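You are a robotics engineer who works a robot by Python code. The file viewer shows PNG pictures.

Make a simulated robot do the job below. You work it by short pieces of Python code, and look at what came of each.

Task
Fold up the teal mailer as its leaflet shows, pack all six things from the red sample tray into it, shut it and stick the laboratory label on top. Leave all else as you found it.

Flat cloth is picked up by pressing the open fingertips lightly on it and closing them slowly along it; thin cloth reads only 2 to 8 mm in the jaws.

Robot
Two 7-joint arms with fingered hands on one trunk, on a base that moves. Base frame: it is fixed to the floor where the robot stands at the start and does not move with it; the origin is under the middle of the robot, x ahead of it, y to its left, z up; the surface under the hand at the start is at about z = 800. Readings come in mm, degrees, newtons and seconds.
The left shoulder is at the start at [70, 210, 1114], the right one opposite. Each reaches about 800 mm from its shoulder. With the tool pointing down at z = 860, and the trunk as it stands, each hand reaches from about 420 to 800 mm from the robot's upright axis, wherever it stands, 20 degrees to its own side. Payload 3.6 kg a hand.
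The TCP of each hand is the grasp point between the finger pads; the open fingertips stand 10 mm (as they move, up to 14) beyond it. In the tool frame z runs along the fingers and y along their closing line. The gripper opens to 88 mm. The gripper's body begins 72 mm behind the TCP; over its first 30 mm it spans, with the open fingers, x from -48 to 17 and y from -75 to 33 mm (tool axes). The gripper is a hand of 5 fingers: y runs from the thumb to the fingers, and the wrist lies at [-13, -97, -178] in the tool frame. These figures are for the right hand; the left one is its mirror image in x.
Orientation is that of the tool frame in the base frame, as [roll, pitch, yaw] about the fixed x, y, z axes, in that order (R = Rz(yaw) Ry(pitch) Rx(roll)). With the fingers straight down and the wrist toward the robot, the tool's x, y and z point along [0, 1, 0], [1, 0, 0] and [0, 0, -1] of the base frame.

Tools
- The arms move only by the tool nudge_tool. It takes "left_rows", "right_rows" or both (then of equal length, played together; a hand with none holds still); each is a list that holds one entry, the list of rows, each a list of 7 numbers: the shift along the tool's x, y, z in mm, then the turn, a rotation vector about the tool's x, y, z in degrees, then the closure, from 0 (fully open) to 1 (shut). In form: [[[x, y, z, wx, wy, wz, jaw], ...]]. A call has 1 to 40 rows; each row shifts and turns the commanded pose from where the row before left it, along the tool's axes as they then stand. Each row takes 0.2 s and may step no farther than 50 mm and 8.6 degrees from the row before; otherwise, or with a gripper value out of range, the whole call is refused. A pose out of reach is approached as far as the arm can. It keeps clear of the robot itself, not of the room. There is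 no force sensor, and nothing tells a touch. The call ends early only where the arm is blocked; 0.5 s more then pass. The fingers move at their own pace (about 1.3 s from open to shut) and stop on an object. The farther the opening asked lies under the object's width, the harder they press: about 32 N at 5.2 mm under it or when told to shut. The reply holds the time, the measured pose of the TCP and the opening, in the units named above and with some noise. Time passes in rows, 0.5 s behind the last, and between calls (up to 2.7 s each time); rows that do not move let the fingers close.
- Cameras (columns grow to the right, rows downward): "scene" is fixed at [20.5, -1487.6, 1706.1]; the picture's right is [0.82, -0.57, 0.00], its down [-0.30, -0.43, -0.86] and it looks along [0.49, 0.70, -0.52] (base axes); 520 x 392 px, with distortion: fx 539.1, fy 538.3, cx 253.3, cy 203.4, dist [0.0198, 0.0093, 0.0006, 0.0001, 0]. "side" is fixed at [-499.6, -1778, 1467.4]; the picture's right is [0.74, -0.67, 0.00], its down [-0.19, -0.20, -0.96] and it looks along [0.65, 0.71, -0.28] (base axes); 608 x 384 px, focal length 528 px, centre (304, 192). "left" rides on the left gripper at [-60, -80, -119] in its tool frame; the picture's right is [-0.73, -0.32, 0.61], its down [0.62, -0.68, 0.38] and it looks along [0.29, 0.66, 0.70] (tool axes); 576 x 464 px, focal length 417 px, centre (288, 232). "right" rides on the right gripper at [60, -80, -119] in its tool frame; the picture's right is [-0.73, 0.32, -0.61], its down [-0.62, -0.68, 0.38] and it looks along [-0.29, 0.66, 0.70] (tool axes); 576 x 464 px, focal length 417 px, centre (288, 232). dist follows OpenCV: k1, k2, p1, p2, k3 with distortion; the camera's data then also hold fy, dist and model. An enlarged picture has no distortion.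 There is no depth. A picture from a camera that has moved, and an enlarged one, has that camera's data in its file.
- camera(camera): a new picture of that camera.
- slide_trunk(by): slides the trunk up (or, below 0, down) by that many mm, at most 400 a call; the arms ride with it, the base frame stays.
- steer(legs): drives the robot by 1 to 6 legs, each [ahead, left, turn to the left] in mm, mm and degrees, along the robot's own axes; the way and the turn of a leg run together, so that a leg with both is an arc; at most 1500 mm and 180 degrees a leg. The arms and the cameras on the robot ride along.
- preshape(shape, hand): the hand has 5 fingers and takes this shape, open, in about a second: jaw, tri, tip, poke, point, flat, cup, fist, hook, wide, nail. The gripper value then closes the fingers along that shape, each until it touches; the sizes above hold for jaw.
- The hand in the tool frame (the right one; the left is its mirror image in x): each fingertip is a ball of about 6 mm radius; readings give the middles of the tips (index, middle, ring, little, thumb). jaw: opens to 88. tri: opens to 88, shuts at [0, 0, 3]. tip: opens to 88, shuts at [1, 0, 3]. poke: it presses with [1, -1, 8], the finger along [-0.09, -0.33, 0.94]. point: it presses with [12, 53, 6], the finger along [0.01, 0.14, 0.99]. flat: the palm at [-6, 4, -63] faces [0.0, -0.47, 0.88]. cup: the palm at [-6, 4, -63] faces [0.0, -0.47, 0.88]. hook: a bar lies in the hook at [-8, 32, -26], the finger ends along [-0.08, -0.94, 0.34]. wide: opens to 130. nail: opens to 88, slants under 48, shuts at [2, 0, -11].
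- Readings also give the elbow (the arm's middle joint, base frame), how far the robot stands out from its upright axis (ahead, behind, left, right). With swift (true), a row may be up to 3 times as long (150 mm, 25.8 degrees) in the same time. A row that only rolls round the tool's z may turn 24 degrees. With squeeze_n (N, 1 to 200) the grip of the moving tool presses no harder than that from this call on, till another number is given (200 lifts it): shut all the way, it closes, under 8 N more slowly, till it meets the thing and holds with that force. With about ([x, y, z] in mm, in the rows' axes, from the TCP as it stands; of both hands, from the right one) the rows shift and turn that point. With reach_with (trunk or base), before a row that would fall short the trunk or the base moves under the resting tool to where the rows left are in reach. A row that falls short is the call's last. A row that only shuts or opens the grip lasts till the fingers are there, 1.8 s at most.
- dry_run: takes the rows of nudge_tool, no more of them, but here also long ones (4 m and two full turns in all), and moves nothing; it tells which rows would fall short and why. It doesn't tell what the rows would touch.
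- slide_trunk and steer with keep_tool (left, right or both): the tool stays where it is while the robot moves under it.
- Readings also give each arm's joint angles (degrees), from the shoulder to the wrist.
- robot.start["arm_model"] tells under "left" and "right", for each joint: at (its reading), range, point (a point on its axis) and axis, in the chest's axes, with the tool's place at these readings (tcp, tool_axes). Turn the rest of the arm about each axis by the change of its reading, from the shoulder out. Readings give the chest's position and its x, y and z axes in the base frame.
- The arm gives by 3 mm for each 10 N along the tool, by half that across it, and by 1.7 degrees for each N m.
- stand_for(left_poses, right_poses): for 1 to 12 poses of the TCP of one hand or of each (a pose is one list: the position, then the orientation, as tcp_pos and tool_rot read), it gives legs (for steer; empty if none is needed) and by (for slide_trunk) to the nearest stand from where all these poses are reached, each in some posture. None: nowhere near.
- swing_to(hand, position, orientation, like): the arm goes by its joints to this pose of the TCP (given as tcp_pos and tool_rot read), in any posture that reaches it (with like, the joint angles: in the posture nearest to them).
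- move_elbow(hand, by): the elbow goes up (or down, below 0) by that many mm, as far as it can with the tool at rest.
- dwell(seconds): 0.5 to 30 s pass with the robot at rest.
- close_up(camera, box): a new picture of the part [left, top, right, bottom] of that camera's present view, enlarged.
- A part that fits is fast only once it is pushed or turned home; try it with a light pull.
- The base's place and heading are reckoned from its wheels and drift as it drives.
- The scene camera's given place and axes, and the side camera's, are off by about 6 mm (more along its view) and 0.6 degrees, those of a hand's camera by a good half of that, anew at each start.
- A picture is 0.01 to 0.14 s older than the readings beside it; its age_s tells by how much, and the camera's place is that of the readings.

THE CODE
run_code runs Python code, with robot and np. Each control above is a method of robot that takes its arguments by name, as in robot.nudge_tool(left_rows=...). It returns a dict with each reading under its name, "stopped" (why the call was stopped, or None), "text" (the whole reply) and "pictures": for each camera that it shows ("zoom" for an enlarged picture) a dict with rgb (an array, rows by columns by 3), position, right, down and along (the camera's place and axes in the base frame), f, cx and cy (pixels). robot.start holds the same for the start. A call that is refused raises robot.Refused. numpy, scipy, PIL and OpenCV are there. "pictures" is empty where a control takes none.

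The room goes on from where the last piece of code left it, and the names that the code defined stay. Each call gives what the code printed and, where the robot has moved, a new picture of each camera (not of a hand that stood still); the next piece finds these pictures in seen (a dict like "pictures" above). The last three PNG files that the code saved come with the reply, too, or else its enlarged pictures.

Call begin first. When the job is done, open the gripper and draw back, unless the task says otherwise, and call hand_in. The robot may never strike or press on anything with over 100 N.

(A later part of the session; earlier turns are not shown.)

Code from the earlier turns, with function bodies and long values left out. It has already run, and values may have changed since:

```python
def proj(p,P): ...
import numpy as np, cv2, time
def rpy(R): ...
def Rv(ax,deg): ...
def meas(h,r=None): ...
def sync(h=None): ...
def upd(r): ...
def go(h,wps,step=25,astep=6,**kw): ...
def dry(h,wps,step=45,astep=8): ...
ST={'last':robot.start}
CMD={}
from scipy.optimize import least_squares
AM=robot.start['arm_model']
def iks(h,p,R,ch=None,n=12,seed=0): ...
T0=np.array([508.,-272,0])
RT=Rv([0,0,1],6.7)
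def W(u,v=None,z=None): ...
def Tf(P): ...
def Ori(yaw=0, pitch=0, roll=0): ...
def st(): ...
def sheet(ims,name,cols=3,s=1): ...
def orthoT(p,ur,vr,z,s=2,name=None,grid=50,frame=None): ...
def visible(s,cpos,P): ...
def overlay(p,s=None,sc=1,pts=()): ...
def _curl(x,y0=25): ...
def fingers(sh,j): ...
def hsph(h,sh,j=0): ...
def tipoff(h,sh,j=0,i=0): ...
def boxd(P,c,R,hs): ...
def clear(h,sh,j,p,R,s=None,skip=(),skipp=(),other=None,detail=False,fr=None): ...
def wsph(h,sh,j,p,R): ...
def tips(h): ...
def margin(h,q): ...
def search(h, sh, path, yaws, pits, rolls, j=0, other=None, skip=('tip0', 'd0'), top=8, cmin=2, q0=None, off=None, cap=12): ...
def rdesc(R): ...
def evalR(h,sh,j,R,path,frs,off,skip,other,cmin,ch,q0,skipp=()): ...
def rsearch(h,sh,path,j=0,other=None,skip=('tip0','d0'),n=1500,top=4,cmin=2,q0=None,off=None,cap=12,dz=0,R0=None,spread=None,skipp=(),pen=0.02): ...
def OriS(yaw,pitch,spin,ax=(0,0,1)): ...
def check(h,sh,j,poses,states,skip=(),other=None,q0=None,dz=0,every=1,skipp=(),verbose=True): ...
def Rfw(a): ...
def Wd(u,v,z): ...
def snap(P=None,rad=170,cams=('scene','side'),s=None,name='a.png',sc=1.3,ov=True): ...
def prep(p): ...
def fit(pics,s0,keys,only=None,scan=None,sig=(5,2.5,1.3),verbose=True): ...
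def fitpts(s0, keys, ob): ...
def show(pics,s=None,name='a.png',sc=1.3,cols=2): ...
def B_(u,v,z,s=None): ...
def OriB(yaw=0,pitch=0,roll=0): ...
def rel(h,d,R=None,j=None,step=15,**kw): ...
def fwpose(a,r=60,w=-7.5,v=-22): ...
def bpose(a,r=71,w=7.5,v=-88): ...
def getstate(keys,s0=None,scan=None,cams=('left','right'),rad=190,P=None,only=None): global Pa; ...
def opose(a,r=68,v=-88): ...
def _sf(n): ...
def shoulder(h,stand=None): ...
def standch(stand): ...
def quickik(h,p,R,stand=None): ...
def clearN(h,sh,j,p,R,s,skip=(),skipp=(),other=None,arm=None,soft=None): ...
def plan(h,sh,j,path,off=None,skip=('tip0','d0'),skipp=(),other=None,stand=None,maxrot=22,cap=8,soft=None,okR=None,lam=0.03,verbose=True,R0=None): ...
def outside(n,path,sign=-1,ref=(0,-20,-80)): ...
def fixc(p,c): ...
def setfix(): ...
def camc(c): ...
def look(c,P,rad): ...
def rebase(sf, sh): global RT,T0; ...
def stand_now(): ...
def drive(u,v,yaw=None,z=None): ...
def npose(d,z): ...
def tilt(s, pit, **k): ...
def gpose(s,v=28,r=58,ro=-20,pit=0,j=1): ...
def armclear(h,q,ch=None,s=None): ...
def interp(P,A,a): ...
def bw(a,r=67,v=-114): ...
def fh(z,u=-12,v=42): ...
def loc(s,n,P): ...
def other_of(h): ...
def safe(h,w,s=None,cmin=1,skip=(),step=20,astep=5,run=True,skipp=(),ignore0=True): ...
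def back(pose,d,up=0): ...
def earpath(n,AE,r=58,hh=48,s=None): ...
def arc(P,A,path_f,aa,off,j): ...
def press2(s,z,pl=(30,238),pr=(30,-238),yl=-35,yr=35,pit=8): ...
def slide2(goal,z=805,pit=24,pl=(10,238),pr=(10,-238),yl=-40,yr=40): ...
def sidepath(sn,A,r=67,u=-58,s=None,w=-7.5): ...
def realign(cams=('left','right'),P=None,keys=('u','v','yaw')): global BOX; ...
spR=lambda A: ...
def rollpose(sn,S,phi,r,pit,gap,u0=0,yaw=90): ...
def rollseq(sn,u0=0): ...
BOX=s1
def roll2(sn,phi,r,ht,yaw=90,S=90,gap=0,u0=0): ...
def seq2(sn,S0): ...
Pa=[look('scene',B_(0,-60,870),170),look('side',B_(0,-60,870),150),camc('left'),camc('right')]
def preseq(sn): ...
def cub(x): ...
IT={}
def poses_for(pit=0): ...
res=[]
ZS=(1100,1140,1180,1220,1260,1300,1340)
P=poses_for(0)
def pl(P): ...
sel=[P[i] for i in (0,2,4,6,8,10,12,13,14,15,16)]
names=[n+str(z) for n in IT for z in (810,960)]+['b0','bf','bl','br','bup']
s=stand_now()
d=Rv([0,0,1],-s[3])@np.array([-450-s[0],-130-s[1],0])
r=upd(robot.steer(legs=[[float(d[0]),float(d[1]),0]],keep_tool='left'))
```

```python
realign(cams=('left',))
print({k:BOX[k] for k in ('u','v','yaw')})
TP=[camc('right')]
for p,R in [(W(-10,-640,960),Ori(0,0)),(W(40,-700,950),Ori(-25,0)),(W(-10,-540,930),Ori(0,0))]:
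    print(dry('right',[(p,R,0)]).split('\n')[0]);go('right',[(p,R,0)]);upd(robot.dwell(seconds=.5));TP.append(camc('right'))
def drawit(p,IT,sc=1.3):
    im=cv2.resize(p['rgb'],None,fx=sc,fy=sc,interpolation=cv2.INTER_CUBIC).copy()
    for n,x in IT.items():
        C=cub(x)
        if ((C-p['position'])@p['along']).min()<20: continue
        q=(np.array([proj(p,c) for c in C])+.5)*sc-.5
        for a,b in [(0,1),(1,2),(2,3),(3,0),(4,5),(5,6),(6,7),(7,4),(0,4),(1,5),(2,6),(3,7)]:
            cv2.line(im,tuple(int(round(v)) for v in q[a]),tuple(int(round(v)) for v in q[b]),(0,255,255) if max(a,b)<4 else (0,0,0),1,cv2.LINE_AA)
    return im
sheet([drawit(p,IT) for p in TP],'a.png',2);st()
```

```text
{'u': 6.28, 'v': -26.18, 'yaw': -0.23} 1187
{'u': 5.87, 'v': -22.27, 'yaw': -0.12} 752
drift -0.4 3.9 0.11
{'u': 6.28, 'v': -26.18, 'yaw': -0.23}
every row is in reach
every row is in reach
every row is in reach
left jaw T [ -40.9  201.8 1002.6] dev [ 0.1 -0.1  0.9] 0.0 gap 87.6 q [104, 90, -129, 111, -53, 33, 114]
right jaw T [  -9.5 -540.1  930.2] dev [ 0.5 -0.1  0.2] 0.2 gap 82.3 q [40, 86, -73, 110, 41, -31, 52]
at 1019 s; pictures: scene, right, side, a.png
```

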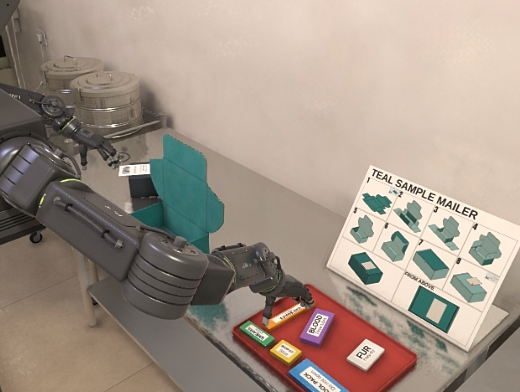

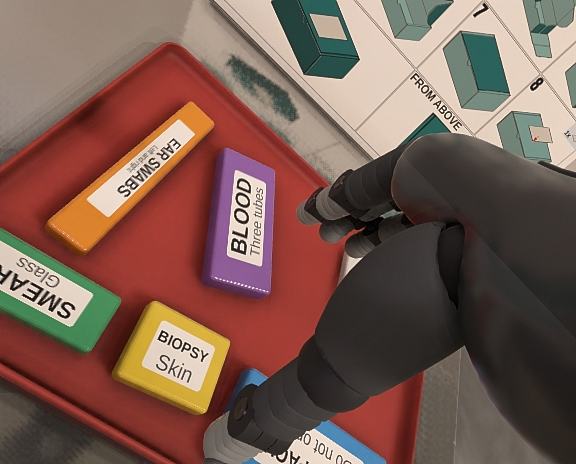

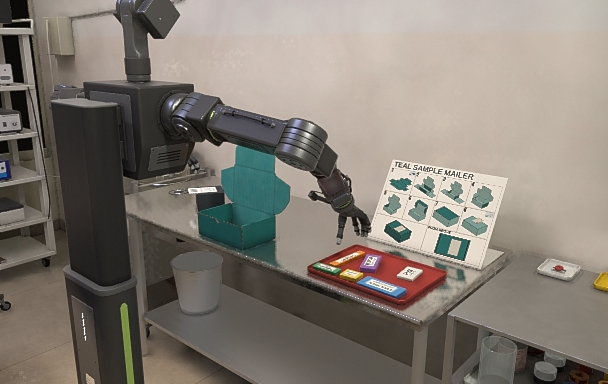

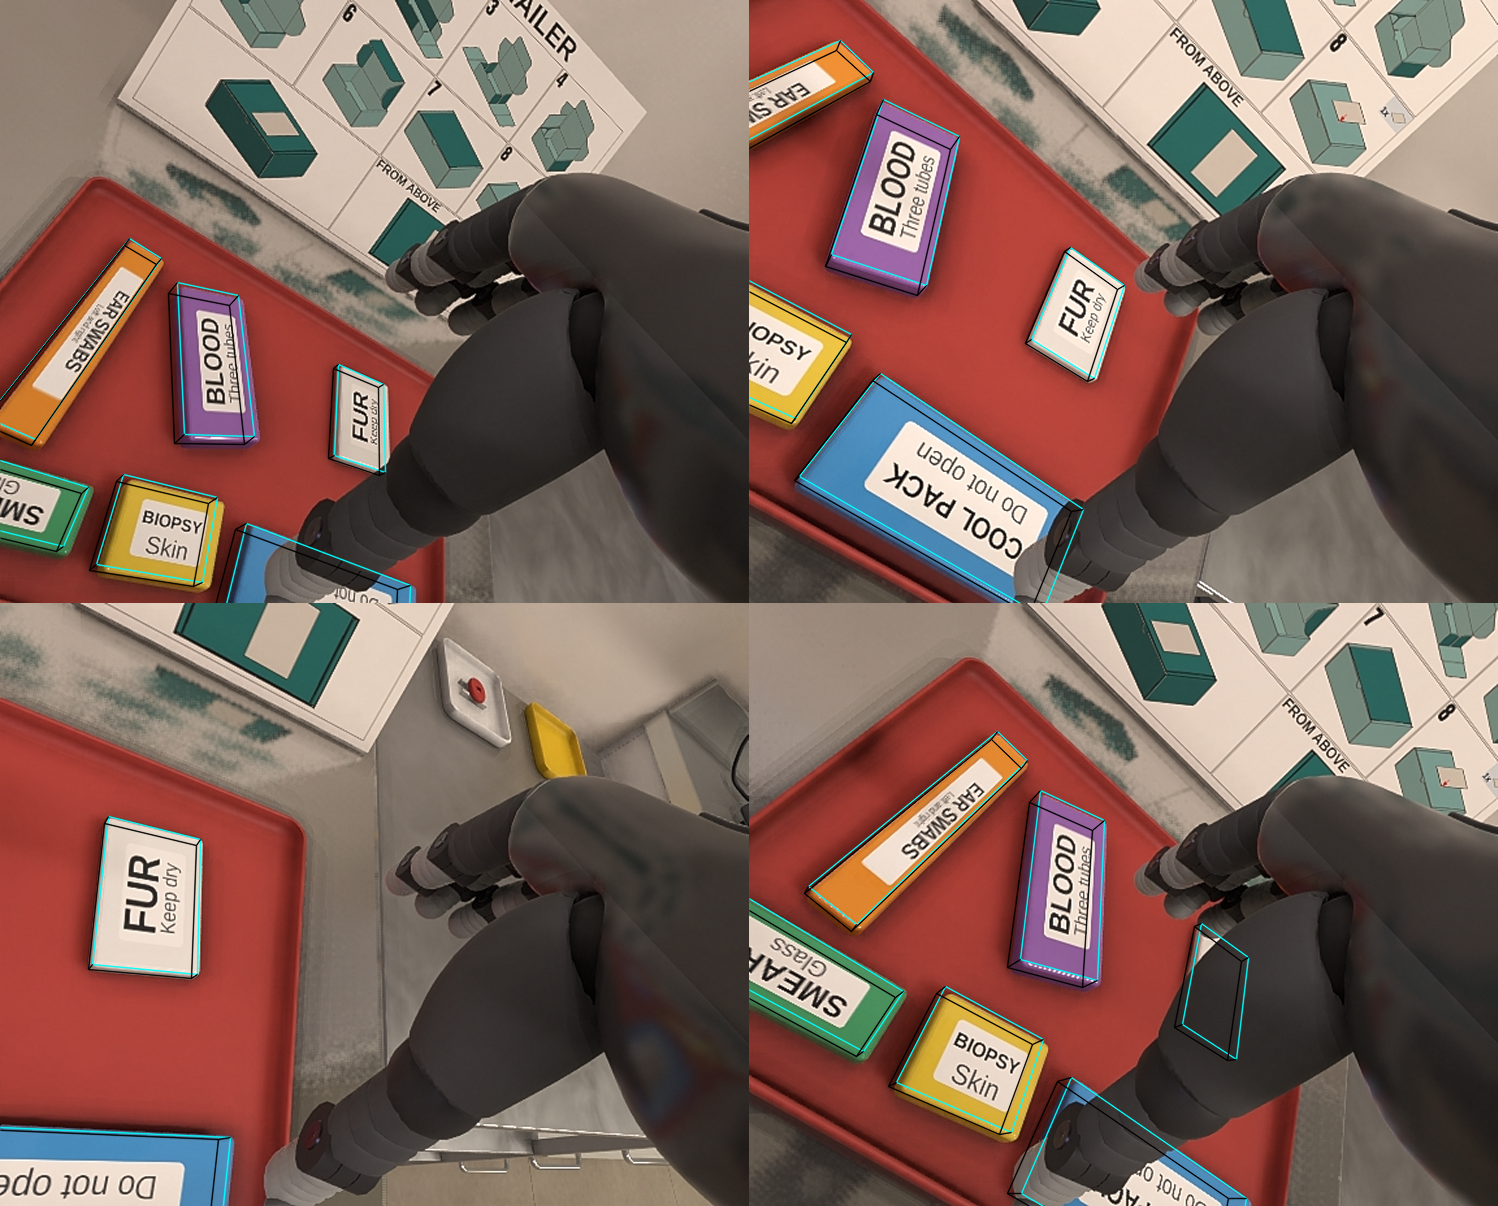

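```python
open('lib8.py','w').write('''
HUE={'orange':(9,19),'yellow':(20,35),'green':(60,82),'blue':(95,112),'purple':(128,150)}
def imask(p,n):
    h=cv2.cvtColor(cv2.GaussianBlur(p['rgb'],(0,0),.7),cv2.COLOR_RGB2HSV)
    if n=='white': return ((h[...,1]<60)&(h[...,2]>110)).astype(np.uint8)
    a,b=HUE[n];return ((h[...,0]>=a)&(h[...,0]<=b)&(h[...,1]>(110 if n in('orange','yellow') else 80))&(h[...,2]>35)).astype(np.uint8)
def rcub(x,r=2.5):
    u,v,a,L,Wd_,z0,h=x;c,s_=np.cos(np.radians(a)),np.sin(np.radians(a));e=np.array([[c,s_,0],[s_,-c,0],[0,0,1]]);o=[]
    D=np.array([[1,0,0],[0,1,0],[0,0,1],[.707,.707,0],[.707,0,.707],[0,.707,.707],[.577,.577,.577]])
    for i in(-1,1):
        for k in(-1,1):
            for m in(-1,1): o.append((np.array([L/2-r,Wd_/2-r,h/2-r])+r*D)*[i,k,m])
    return (np.vstack(o)@e+[u,v,z0+h/2])@RT.T+T0
def projN(p,P):
    d=P-p['position'];z=d@p['along'];return np.c_[p['cx']+p['f']*(d@p['right'])/z,p['cy']+p['f']*(d@p['down'])/z]
def hulld(q,pts):
    from scipy.spatial import ConvexHull
    E=ConvexHull(q).equations;return (pts@E[:,:2].T+E[:,2]).max(1)
def ipts(p,n,x,tol=14):
    if ((rcub(x)-p['position'])@p['along']).min()<30: return np.zeros((0,2))
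    m=imask(p,n);H,Wi=m.shape;q=projN(p,rcub(x));roi=np.zeros_like(m);cv2.fillConvexPoly(roi,cv2.convexHull(np.clip(q,-3000,3000).astype(np.int32)),1)
    roi=cv2.dilate(roi,np.ones((2*tol+1,2*tol+1),np.uint8));m=cv2.morphologyEx(m&roi,cv2.MORPH_OPEN,np.ones((3,3),np.uint8))
    cs,_=cv2.findContours(m,cv2.RETR_EXTERNAL,cv2.CHAIN_APPROX_NONE)
    if not cs: return np.zeros((0,2))
    c=max(cs,key=cv2.contourArea)[:,0].astype(float)
    h=cv2.cvtColor(p['rgb'],cv2.COLOR_RGB2HSV);bg=(((h[...,0]<7)|(h[...,0]>172))&(h[...,1]>110))|((h[...,0]>83)&(h[...,0]<95)&(h[...,1]>90))
    for k in HUE:
        if k!=n: bg|=imask(p,k)>0
    bg=cv2.dilate(cv2.morphologyEx(bg.astype(np.uint8),cv2.MORPH_OPEN,np.ones((2,2),np.uint8)),np.ones((9,9),np.uint8))
    g=(c[:,0]>2)&(c[:,1]>2)&(c[:,0]<Wi-3)&(c[:,1]<H-3)&(bg[c[:,1].astype(int),c[:,0].astype(int)]>0)&(np.abs(hulld(q,c))<tol)
    return c[g][::3]
def fitit(pics,n,x,free=(0,1,2,3,4,6),tol=14):
    x=np.array(x,float);free=list(free)
    for t in (tol,6):
        ob=[(p,ipts(p,n,x,t)) for p in pics];ob=[o for o in ob if len(o[1])>5]
        def f(y):
            z=x.copy();z[free]=y;C=rcub(z);return np.concatenate([hulld(projN(p,C),c)+.5 for p,c in ob]+[.05*(y-x[free])])
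        o=least_squares(f,x[free],loss='soft_l1');x[free]=o.x
    print(n,np.round(x,1),'rms',np.sqrt(np.mean(o.fun**2)).round(2),[len(c) for p,c in ob]);return x
''')
exec(open('lib8.py').read())
for n in IT:
    x=IT[n].copy();x[6]+=x[5]-803;x[5]=803;IT[n]=fitit(TP[1:],n,x,free=(0,1,2,3,4,5,6))
# tray rim
for a,b in [(0,352),(82,401),(165,449)]: pass
sheet([drawit(p,IT) for p in TP[1:]]+[orthoT(TP[3],(-80,220),(-700,-380),820,2.0,None,20)],'a.png',2)
```

```text
orange [  85.  -463.2   -3.2  149.4   26.3  810.2    8.9] rms 1.3 [77, 118]
purple [ 101.6 -538.9  -66.8   44.7  106.3  807.9   15.2] rms 0.45 [96, 58]
green [ -15.8 -462.2  -85.4   84.9   33.4  806.4    5.9] rms 0.25 [71]
yellow [  -8.1 -546.4  -83.2   55.    43.7  813.7    8.8] rms 0.49 [57, 101]
white [ 123.3 -665.4  -83.    49.8   79.5  810.4    5.3] rms 0.67 [78, 121, 7]
blue [ -14.8 -657.2  -89.6  130.8   57.   802.1   14.3] rms 0.43 [127, 75, 19]
at 1019 s; pictures: a.png
```

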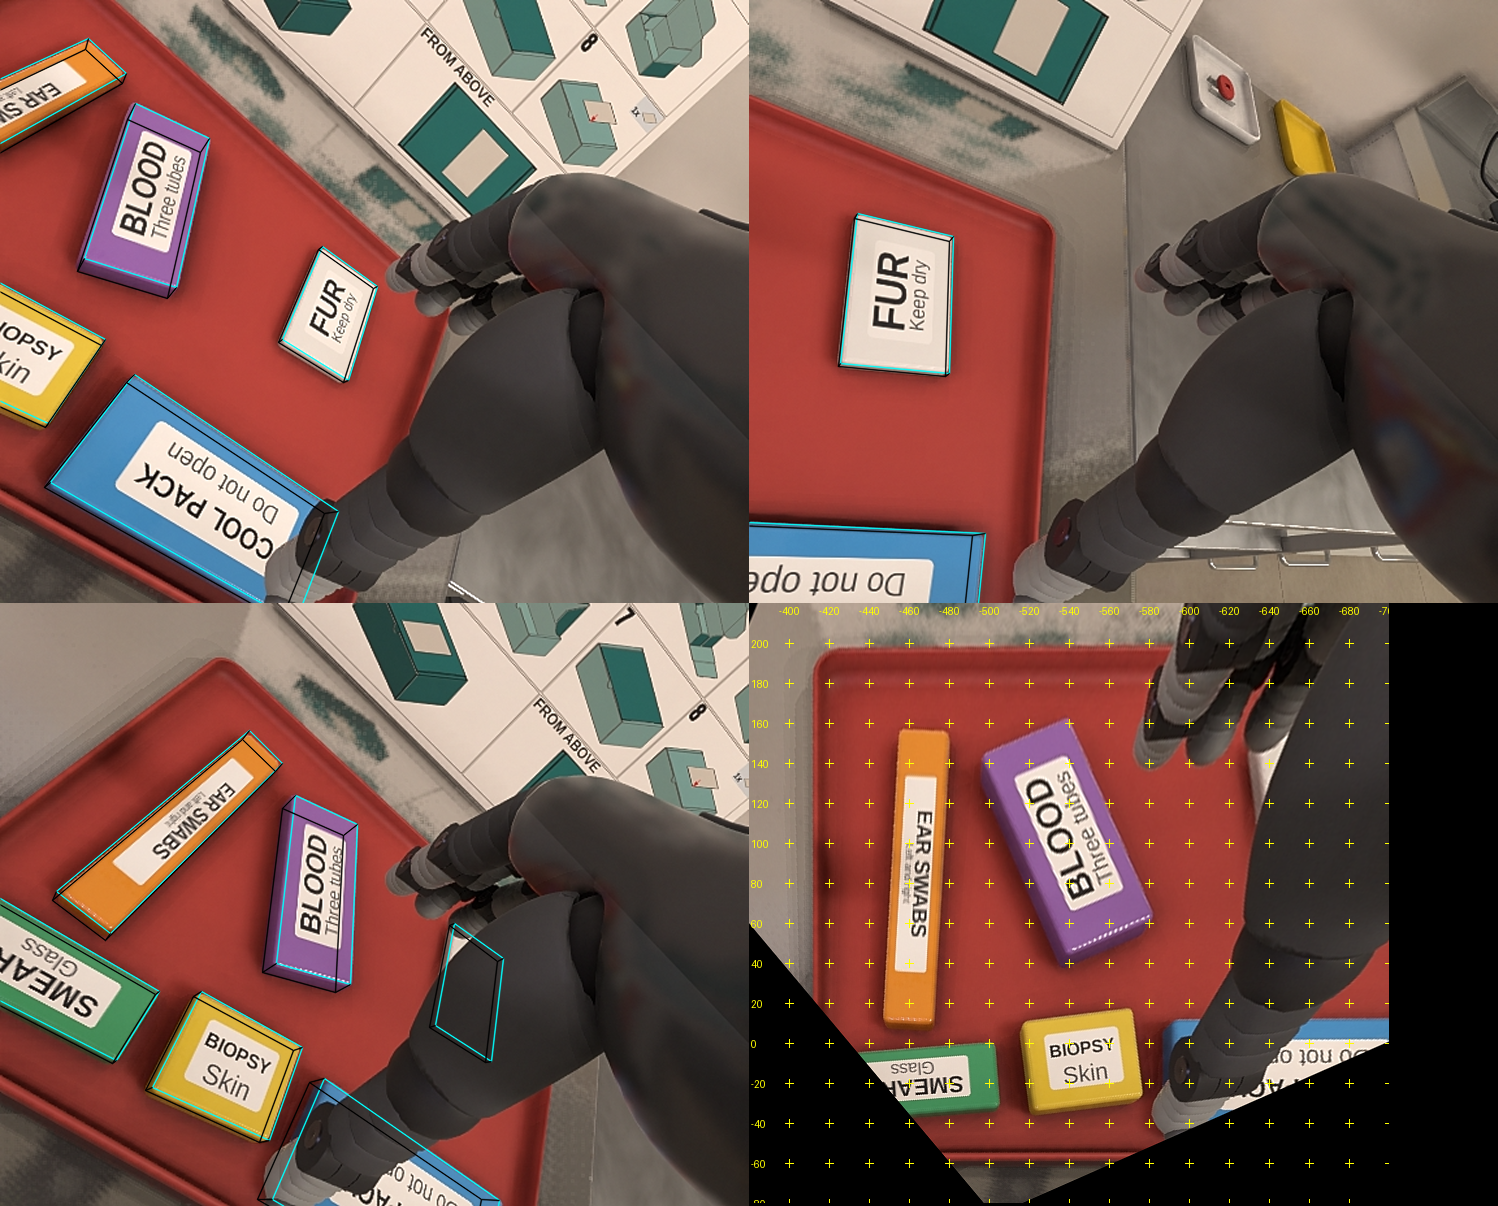

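```python
go('right',[(W(-10,-640,960),Ori(0,0),0)]);upd(robot.dwell(seconds=.5))
LZ=look('right',W(335,-725,870),75)
za=look('scene',W(60,-570,815),150);zb=look('side',W(60,-570,815),120)
H0={'orange':11,'purple':17,'green':13,'yellow':14,'white':10,'blue':16}
for n in IT:
    x=IT[n].copy();x[5]=804;x[6]=H0[n]
    x=fitit(TP[1:],n,x,free=(0,1,2,3,4))
    y=fitit([za,zb],n,x,free=(0,1,2,3,4,5,6));IT[n]=x
for wdt in (57,50,26):
    j=round(1-(wdt+9)/88,1)
    for pit in (0,4):
        print(wdt,j,pit,[(u,)+clear('right','jaw',j,B_(u,0,812),OriB(0,pit),BOX,detail=True,skipp=('base','table'))[0] for u in (-35,-25,10,20,25,30)])
sheet([LZ['rgb']],'a.png',1,2)
```

```text
orange [  88.4 -462.4   -2.7  151.    26.3  804.    11. ] rms 1.56 [77, 118]
orange [  88.  -461.7   -3.5  149.6   25.3  805.1   11.5] rms 1.02 [98, 85]
purple [ 103.2 -538.8  -66.8   45.3  107.1  804.    17. ] rms 0.61 [96, 58]
purple [ 105.3 -536.3  -67.5   44.1  107.   803.2   16.2] rms 0.46 [13, 44]
green [ -16.5 -461.8  -85.5   84.7   30.9  804.    13. ] rms 0.35 [71]
green [ -14.  -457.1  -85.6   84.4   30.1  804.8    9.4] rms 0.79 [49, 43]
yellow [  -5.9 -547.6  -83.3   54.    43.4  804.    14. ] rms 1.04 [57, 101]
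yellow [  -5.6 -546.5  -83.1   59.6   44.5  812.3    5.5] rms 1.36 [68, 80]
white [ 125.3 -666.2  -82.8   49.3   78.3  804.    10. ] rms 0.57 [78, 121]
white [ 124.3 -664.8  -83.4   49.1   79.2  806.4    7.9] rms 0.48 [79, 81]
blue [ -15.4 -656.3  -89.5  129.3   56.7  804.    16. ] rms 0.82 [127, 75, 19]
blue [ -16.  -657.4  -90.   135.4   60.1  811.6    5.8] rms 0.6 [84, 164]
57 0.2 0 [(-35, -6.6, 'F', 'tip4'), (-25, 3.0, 'table', 'tip0'), (10, 3.0, 'table', 'tip0'), (20, 2.1, 'B', 'f1'), (25, -2.9, 'B', 'f1'), (30, -7.9, 'B', 'f1')]
57 0.2 4 [(-35, -6.6, 'F', 'tip4'), (-25, 1.6, 'table', 'tip4'), (10, 1.6, 'table', 'tip4'), (20, 1.6, 'table', 'tip4'), (25, -0.2, 'B', 'f1'), (30, -5.2, 'B', 'f1')]
50 0.3 0 [(-35, -2.9, 'F', 'f4'), (-25, 3.0, 'table', 'tip0'), (10, 3.0, 'table', 'tip0'), (20, 3.0, 'table', 'tip0'), (25, -1.0, 'B', 'f1'), (30, -6.0, 'B', 'f1')]
50 0.3 4 [(-35, -4.0, 'F', 'f4'), (-25, 1.8, 'table', 'tip4'), (10, 1.8, 'table', 'tip4'), (20, 1.8, 'table', 'tip4'), (25, 1.6, 'B', 'f1'), (30, -3.4, 'B', 'f1')]
26 0.6 0 [(-35, 3.0, 'table', 'tip0'), (-25, 3.0, 'table', 'tip0'), (10, 3.0, 'table', 'tip0'), (20, 3.0, 'table', 'tip0'), (25, 3.0, 'table', 'tip0'), (30, -0.2, 'B', 'f1')]
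26 0.6 4 [(-35, 1.0, 'F', 'f4'), (-25, 2.3, 'table', 'tip4'), (10, 2.3, 'table', 'tip4'), (20, 2.3, 'table', 'tip4'), (25, 2.3, 'table', 'tip4'), (30, 2.2, 'B', 'f1')]
at 1021 s; pictures: scene, right, side, a.png
```

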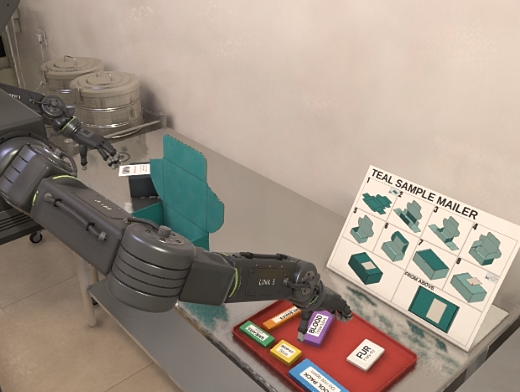

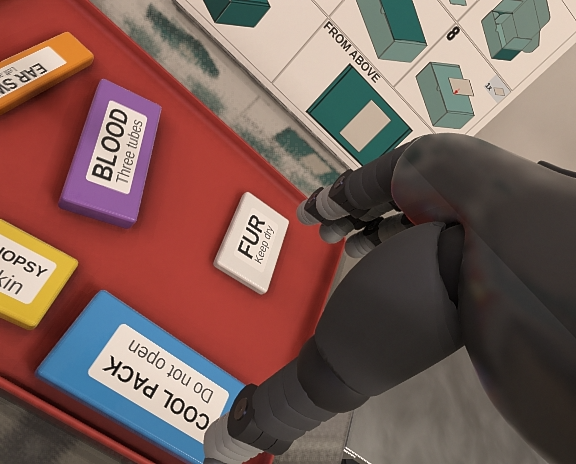

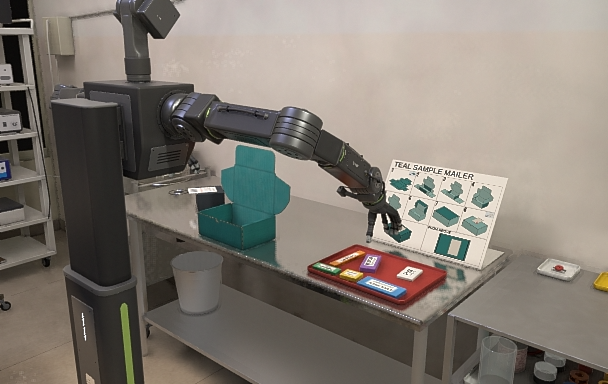

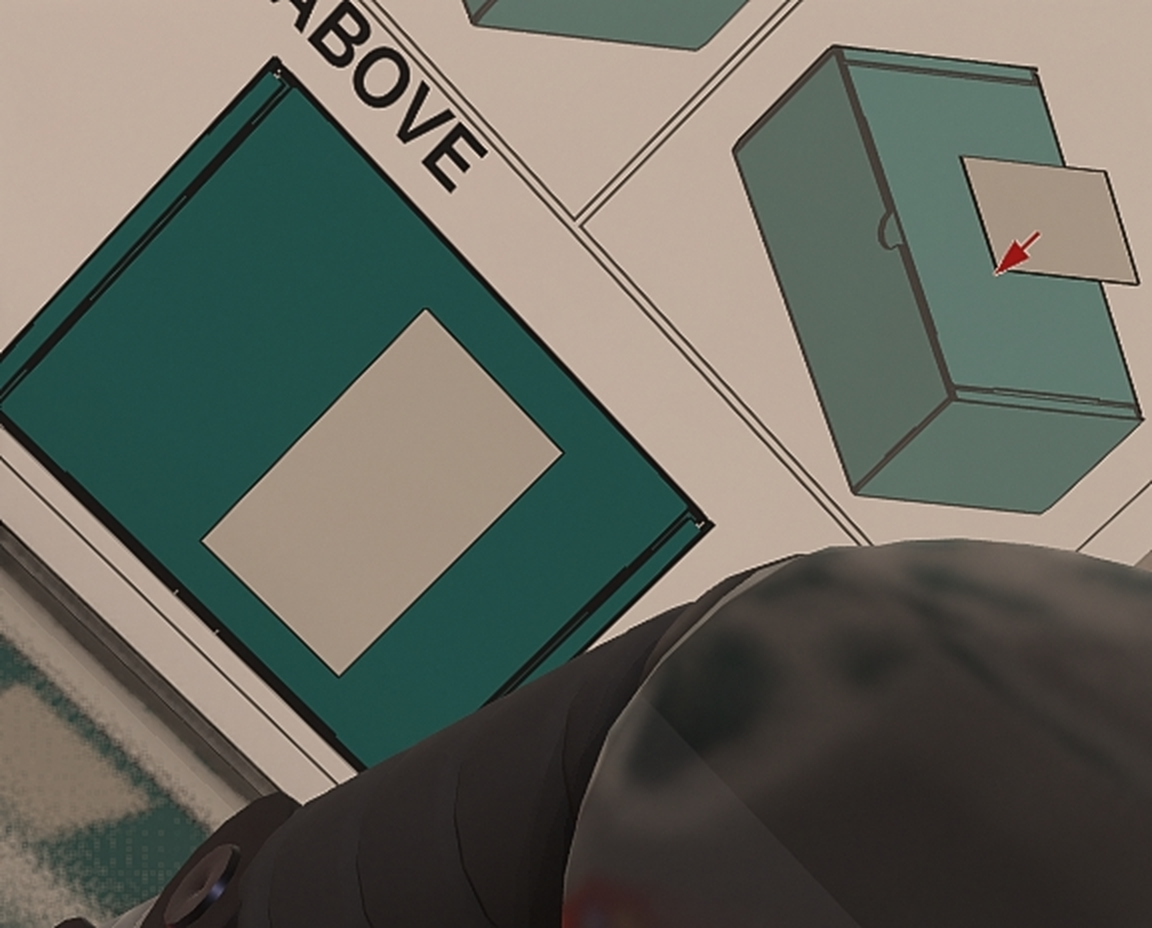

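```python
def line(a,b): return np.cross([*a,1],[*b,1])
def X(l,m): p=np.cross(l,m);return p[:2]/p[2]
Lf,Ll,Lr,Lb=line((0,419),(358,773)),line((276,57),(0,354)),line((715,525),(590,650)),line((276,57),(715,525))
Hh=cv2.getPerspectiveTransform(np.float32([X(Lb,Ll),X(Lb,Lr),X(Lf,Lr),X(Lf,Ll)]),np.float32([[79,120],[79,-120],[-79,-120],[-79,120]]))
print(cv2.perspectiveTransform(np.float32([[(426,308),(564,453),(339,677),(201,541),(176,592),(217,631)]]),Hh).round(1))
x=IT['blue'];Rg=Ori(0.5,0)
go('right',[(W(-3.4,-653.3,880),Rg,0.1),(W(-3.4,-653.3,836),Rg,0.1,10)]);upd(robot.dwell(seconds=.5));st()
print(np.round([Tf(t) for t in tips('right')],1))
za=look('scene',W(-40,-650,820),60);zb=look('side',W(-40,-650,820),55);zr=camc('right')
sheet([drawit(p,IT,1.3) for p in (za,zb,zr)],'a.png',2)
```

```text
[[[ 57.1  17.6]
  [ 57.3 -58.3]
  [-58.5 -56.9]
  [-59.   18. ]
  [-78.7  11.4]
  [-78.3 -10.4]]]
left jaw T [ -40.8  201.6 1002.7] dev [ 0.2 -0.3  1. ] 0.0 gap 87.6 q [104, 90, -129, 111, -53, 33, 114]
right jaw T [  -1.  -654.   838.6] dev [ 2.4 -0.7  2.6] 0.3 gap 80.4 q [38, 76, -80, 74, 95, -10, -8]
[[  44.3 -648.2  835.4]
 [  44.6 -662.5  835.4]
 [  45.4 -677.   838.1]
 [  44.4 -690.1  853.7]
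 [ -46.9 -654.8  836. ]]
at 1024 s; pictures: scene, right, side, a.png
```

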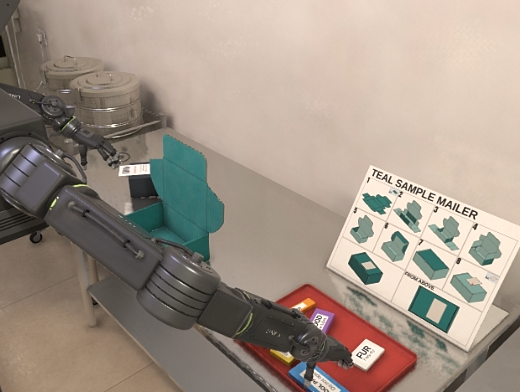

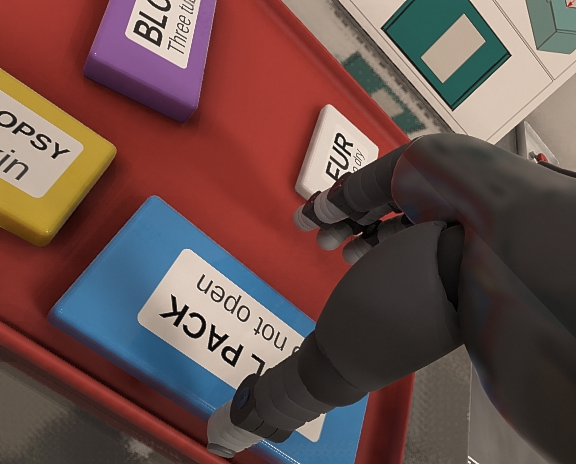

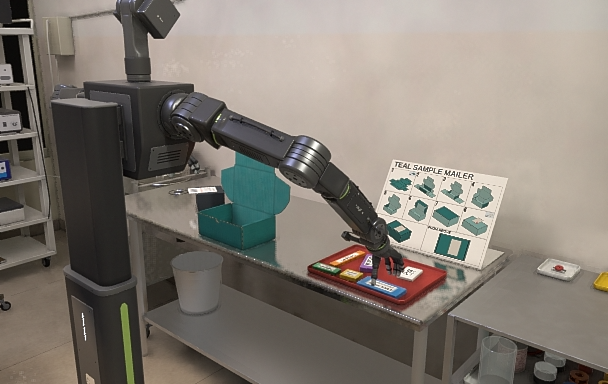

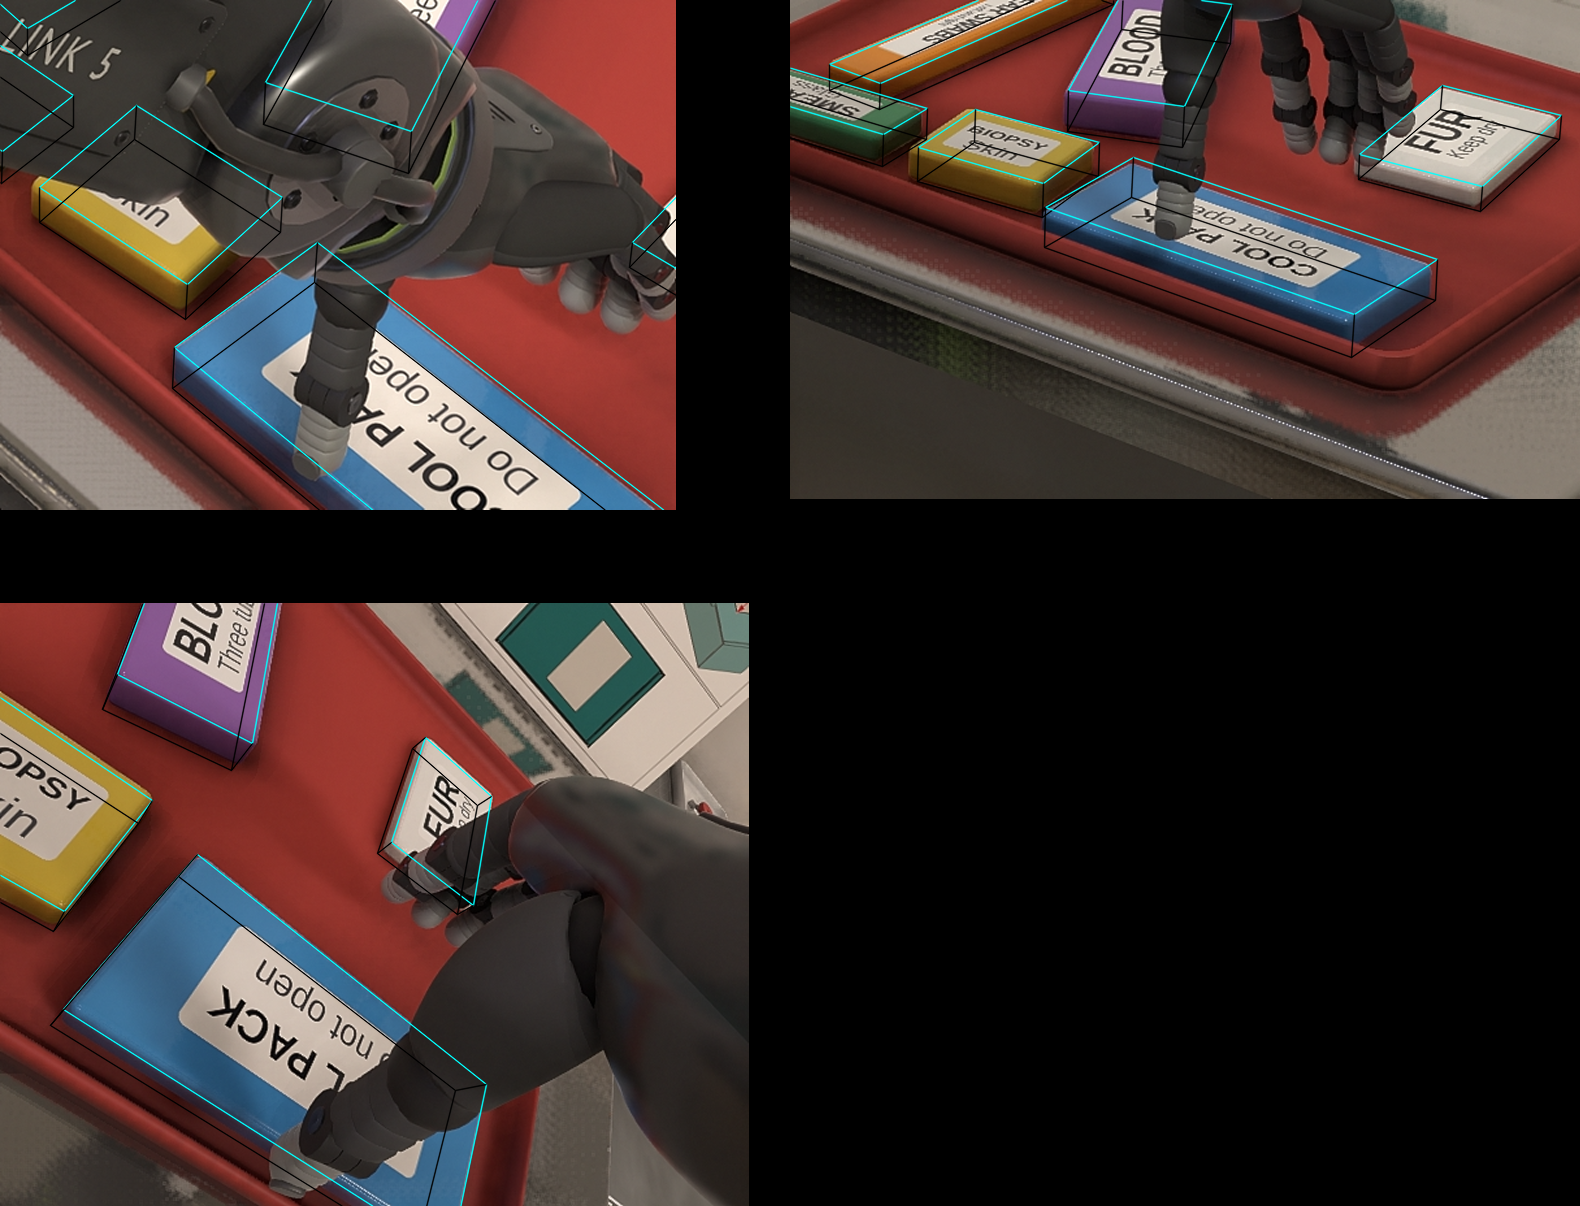

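```python
OFFS={'left':np.zeros(3),'right':np.zeros(3)}
def cal(h):
    upd(robot.dwell(seconds=.5));OFFS[h]=meas(h)[0]-CMD[h][0];return OFFS[h]
def gom(h,wps,step=25,astep=6,**kw):
    return go(h,[((None if w[0] is None else w[0]-OFFS[h]),)+tuple(w[1:]) for w in wps],step,astep,**kw)
def dev(h): return (meas(h)[0]-CMD[h][0]-OFFS[h])@RT
def descend(h,zmin,dz=1.5,th=1.0,verbose=True):
    log=[]
    while CMD[h][0][2]+OFFS[h][2]>zmin+.01:
        d=min(dz,CMD[h][0][2]+OFFS[h][2]-zmin);go(h,[(CMD[h][0]-[0,0,d],None,None)]);e=dev(h);log.append((round(meas(h)[0][2],1),round(e[2],1)))
        if e[2]>th: break
    if verbose: print('descend',log)
    return e[2]>th
cal('right')
gom('right',[(W(-5.6,-653.3,829),Rg,0.1)],4)
descend('right',819);st();print(np.round([Tf(t) for t in tips('right')],1)[[0,4]])
za=look('scene',W(-40,-650,820),40);zb=look('side',W(-40,-650,820),40);zr=camc('right')
sheet([p['rgb'] for p in (za,zb,zr)],'a.png',3)
```

```text
descend [(np.float64(827.4), np.float64(-0.1)), (np.float64(824.6), np.float64(-1.4)), (np.float64(823.2), np.float64(-1.3)), (np.float64(822.5), np.float64(-0.5)), (np.float64(822.1), np.float64(0.6)), (np.float64(822.5), np.float64(2.5))]
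left jaw T [ -41.5  202.9 1001.3] dev [-0.6  1.  -0.4] 0.0 gap 87.6 q [104, 90, -129, 111, -53, 33, 114]
right jaw T [  -6.  -654.3  822.5] dev [ 2.  -1.7  5.1] 0.6 gap 80.7 q [35, 74, -79, 72, 99, -9, -12]
[[  39.2 -648.4  818.8]
 [ -53.2 -654.5  821.5]]
at 1030 s; pictures: scene, right, side, a.png
```

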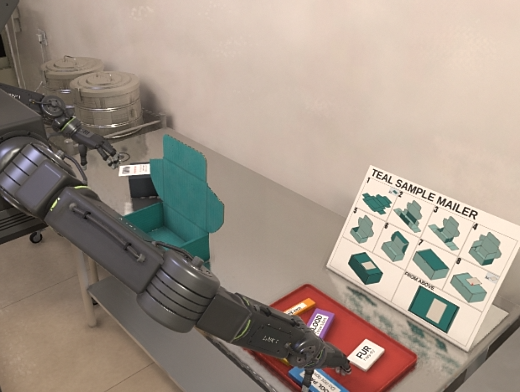

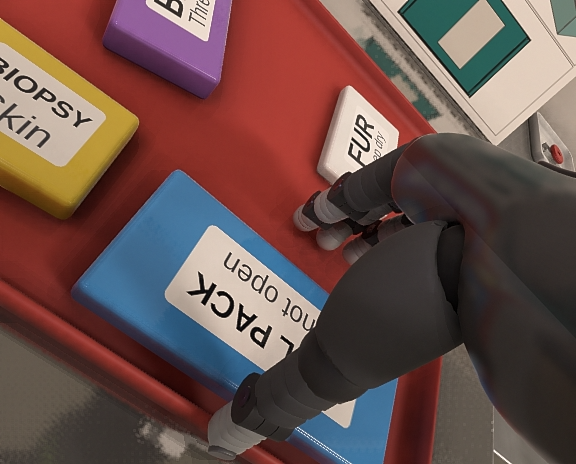

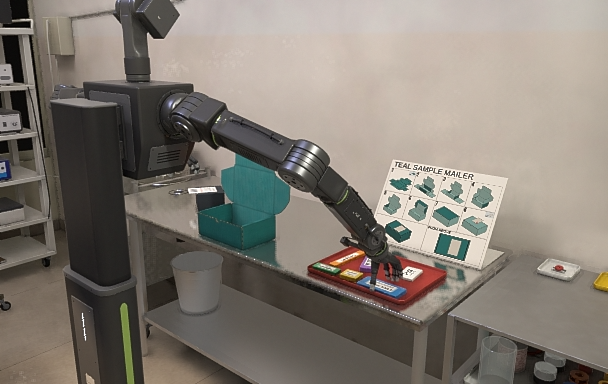

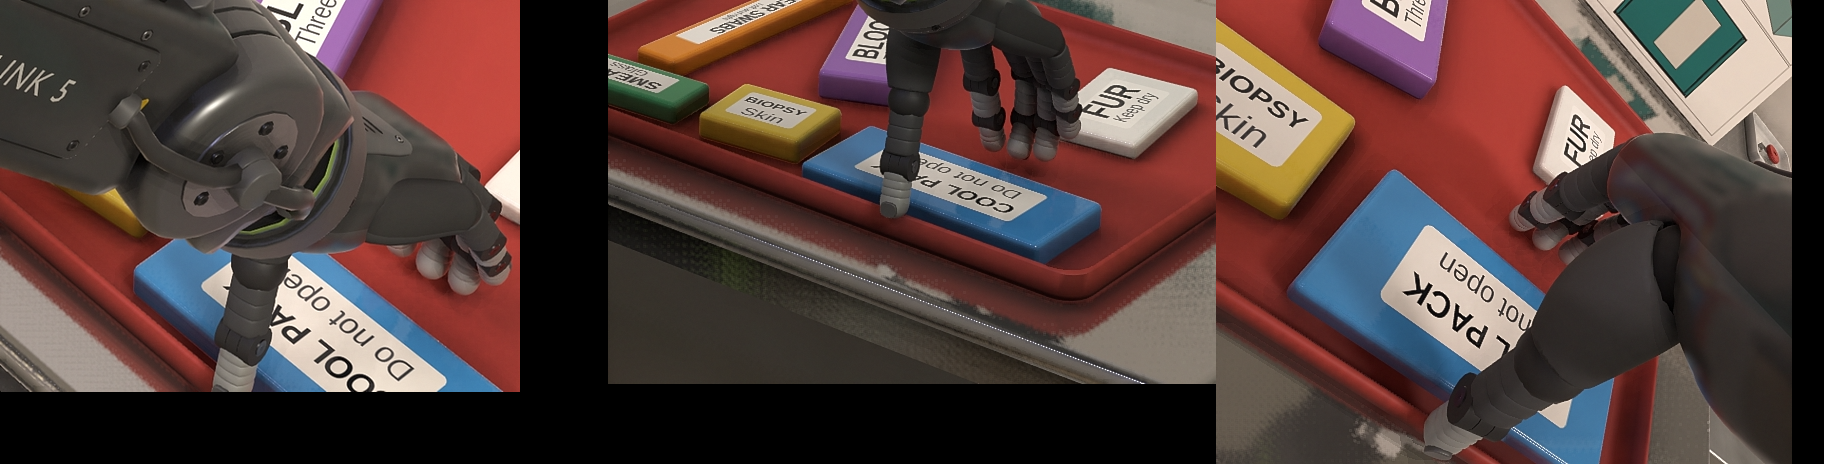

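```python
gom('right',[(W(-5.6,-653.3,822.8),Rg,0.1),(W(2,-653.3,822.5),Rg,0.1),(W(7,-653.3,821),Rg,0.1),(W(14,-653.3,817.5),Rg,0.1)],2.5);print(dev('right').round(1))
descend('right',811.5,1.5,1.2);st();print(np.round([Tf(t) for t in tips('right')],1)[[0,1,4]])
za=look('scene',W(-30,-650,820),60);zb=look('side',W(-30,-650,820),50);zr=camc('right')
x=IT['blue'].copy();x[0]+=16;IT['blue']=fitit([zr,zb],'blue',x,free=(0,1,2),tol=25)
sheet([drawit(p,IT,1.1) for p in (za,zb,zr)],'a.png',3)
```

```text
[-1.3  0.9 -2. ]
descend [(np.float64(814.6), np.float64(-1.4)), (np.float64(813.7), np.float64(-0.8)), (np.float64(813.3), np.float64(0.3)), (np.float64(812.6), np.float64(1.1))]
left jaw T [ -41.7  203.  1001.3] dev [-0.8  1.1 -0.4] 0.2 gap 87.6 q [104, 90, -129, 111, -53, 33, 114]
right jaw T [  11.8 -653.4  812.6] dev [ 0.2 -0.9  3.7] 0.7 gap 80.4 q [33, 69, -74, 66, 105, -11, -22]
[[  57.1 -647.7  809.7]
 [  57.4 -662.   809.8]
 [ -35.1 -653.8  809.7]]
blue [   2.9 -655.5  -92.8  129.3   56.7  804.    16. ] rms 2.33 [90, 128]
at 1036 s; pictures: scene, right, side
```

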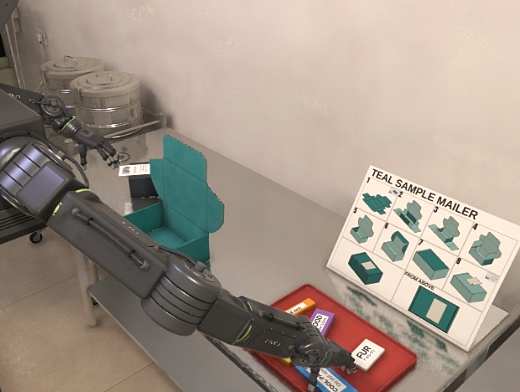

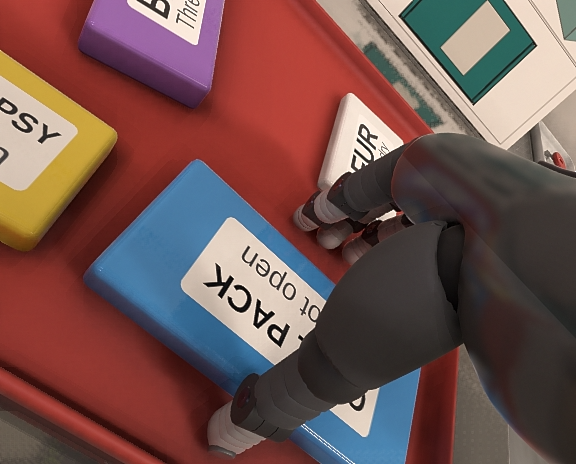

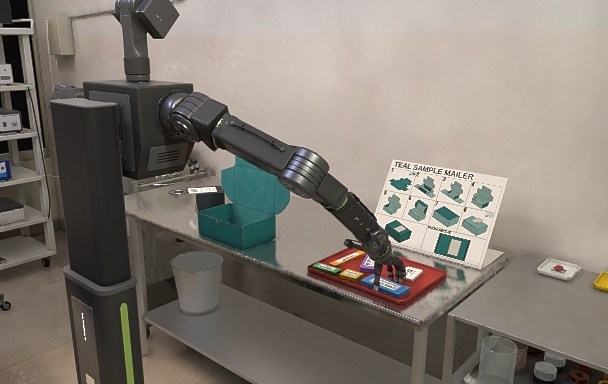

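```python
gom('right',[(W(9,-653.3,814.5),Rg,0.1)],3)
go('right',[(None,None,0.3)],squeeze_n=15);go('right',[(None,None,1.0)],squeeze_n=15);upd(robot.dwell(seconds=.5));st()
GZ=meas('right')[0][2]
p=CMD['right'][0]
go('right',[(p+[0,0,12],None,None,4),(p+[0,0,50],None,None,12)]);upd(robot.dwell(seconds=.5));st()
za=look('scene',W(0,-650,850),80);zb=look('side',W(0,-650,850),70);zr=camc('right')
sheet([p['rgb'] for p in (za,zb,zr)],'a.png',3)
```

```text
left jaw T [ -41.4  202.5 1001.5] dev [-0.4  0.6 -0.2] 0.1 gap 87.6 q [104, 90, -129, 111, -53, 33, 114]
right jaw T [   7.1 -654.2  813.1] dev [ 0.5 -1.6  1.2] 0.3 gap 51.4 q [34, 70, -75, 67, 104, -11, -19]
left jaw T [ -41.1  203.4 1001.5] dev [-0.1  1.4 -0.2] 0.1 gap 87.6 q [104, 90, -129, 111, -53, 33, 114]
right jaw T [   6.3 -655.1  861.5] dev [-0.2 -2.6 -0.4] 0.4 gap 51.4 q [39, 78, -78, 77, 90, -14, -3]
at 1041 s; pictures: scene, right, side, a.png
```

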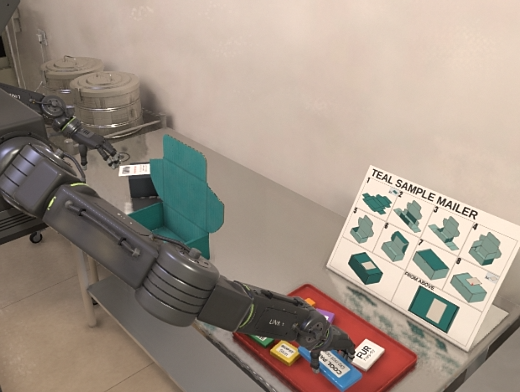

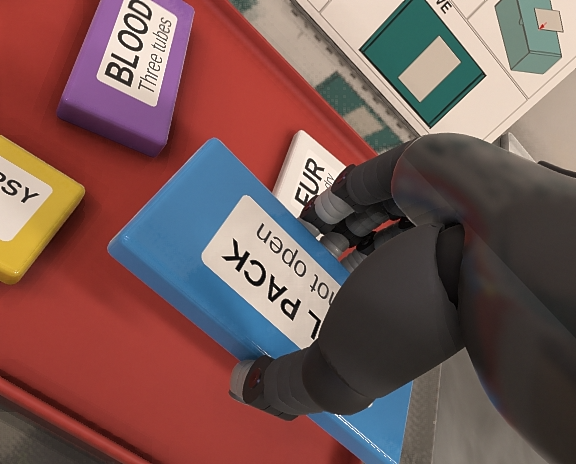

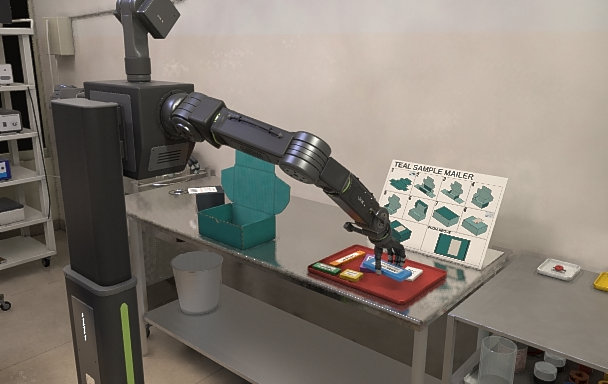

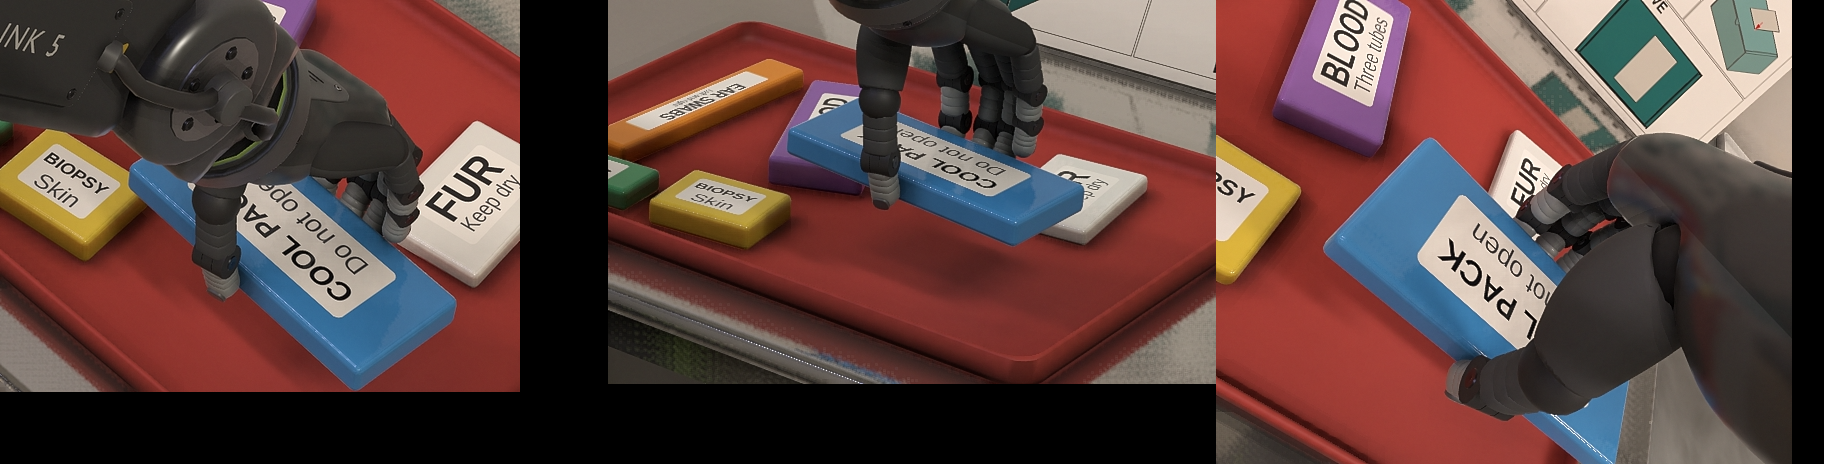

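```python
def hyaw(R): y=RT.T@R[:,1];return np.degrees(np.arctan2(y[1],y[0]))
def held(n,GZ,pics,a0):
    p,R=meas('right');t=Tf(p);x=IT[n].copy();x[0],x[1]=t[0],t[1];x[2]=hyaw(R)+a0;x[5]=803.5+t[2]-GZ
    x=fitit(pics,n,x,free=(0,1,2),tol=25);d=R.T@(W(x[0],x[1],x[5])-p);da=x[2]-hyaw(R)-a0;print('in hand',d.round(1),round(da,1));return d,da,x
IT['blue'][4]=55.5
HD,HA,x=held('blue',GZ,[zr,zb],-90)
def tgt(u,v,z,yaw=0):
    R=OriB(yaw-HA,0);return B_(u,v,z)-R@HD,R
p,R=tgt(18,0,803)
print(Tf(p))
w=[(W(0,-640,930),Ori(0,0),1),(W(-20,-400,960),Ori(5,5),1),(B_(-15,-150,955),OriB(10,5),1),(B_(0,0,940),R,1)]
safe('right',w,step=18)
cal('right');st()
s1=getstate(['u','v','yaw'],cams=('left','right',),P=B_(0,0,870),rad=190)
show(Pa,s1)
```

```text
blue [   9.6 -657.8  -93.6  129.3   55.5  851.9   16. ] rms 2.14 [106, 79]
in hand [-2.7  3.2  9.6] -4.1
[ 20.95 -23.79 812.63]
safe right (30.5, 'tray', 'tip0') 0/88 arm (156, 'K') 
left jaw T [ -40.   204.4 1001.5] dev [ 1.   2.4 -0.2] 0.1 gap 87.6 q [104, 91, -128, 111, -54, 34, 116]
right jaw T [  7.5 -26.4 940.4] dev [ 1.2 -0.2  0.4] 0.4 gap 53.5 q [81, 0, -113, 94, 40, -75, 107]
{'u': 6.44, 'v': -26.56, 'yaw': -0.15} 2003
at 1051 s; pictures: scene, right, side, a.png
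```

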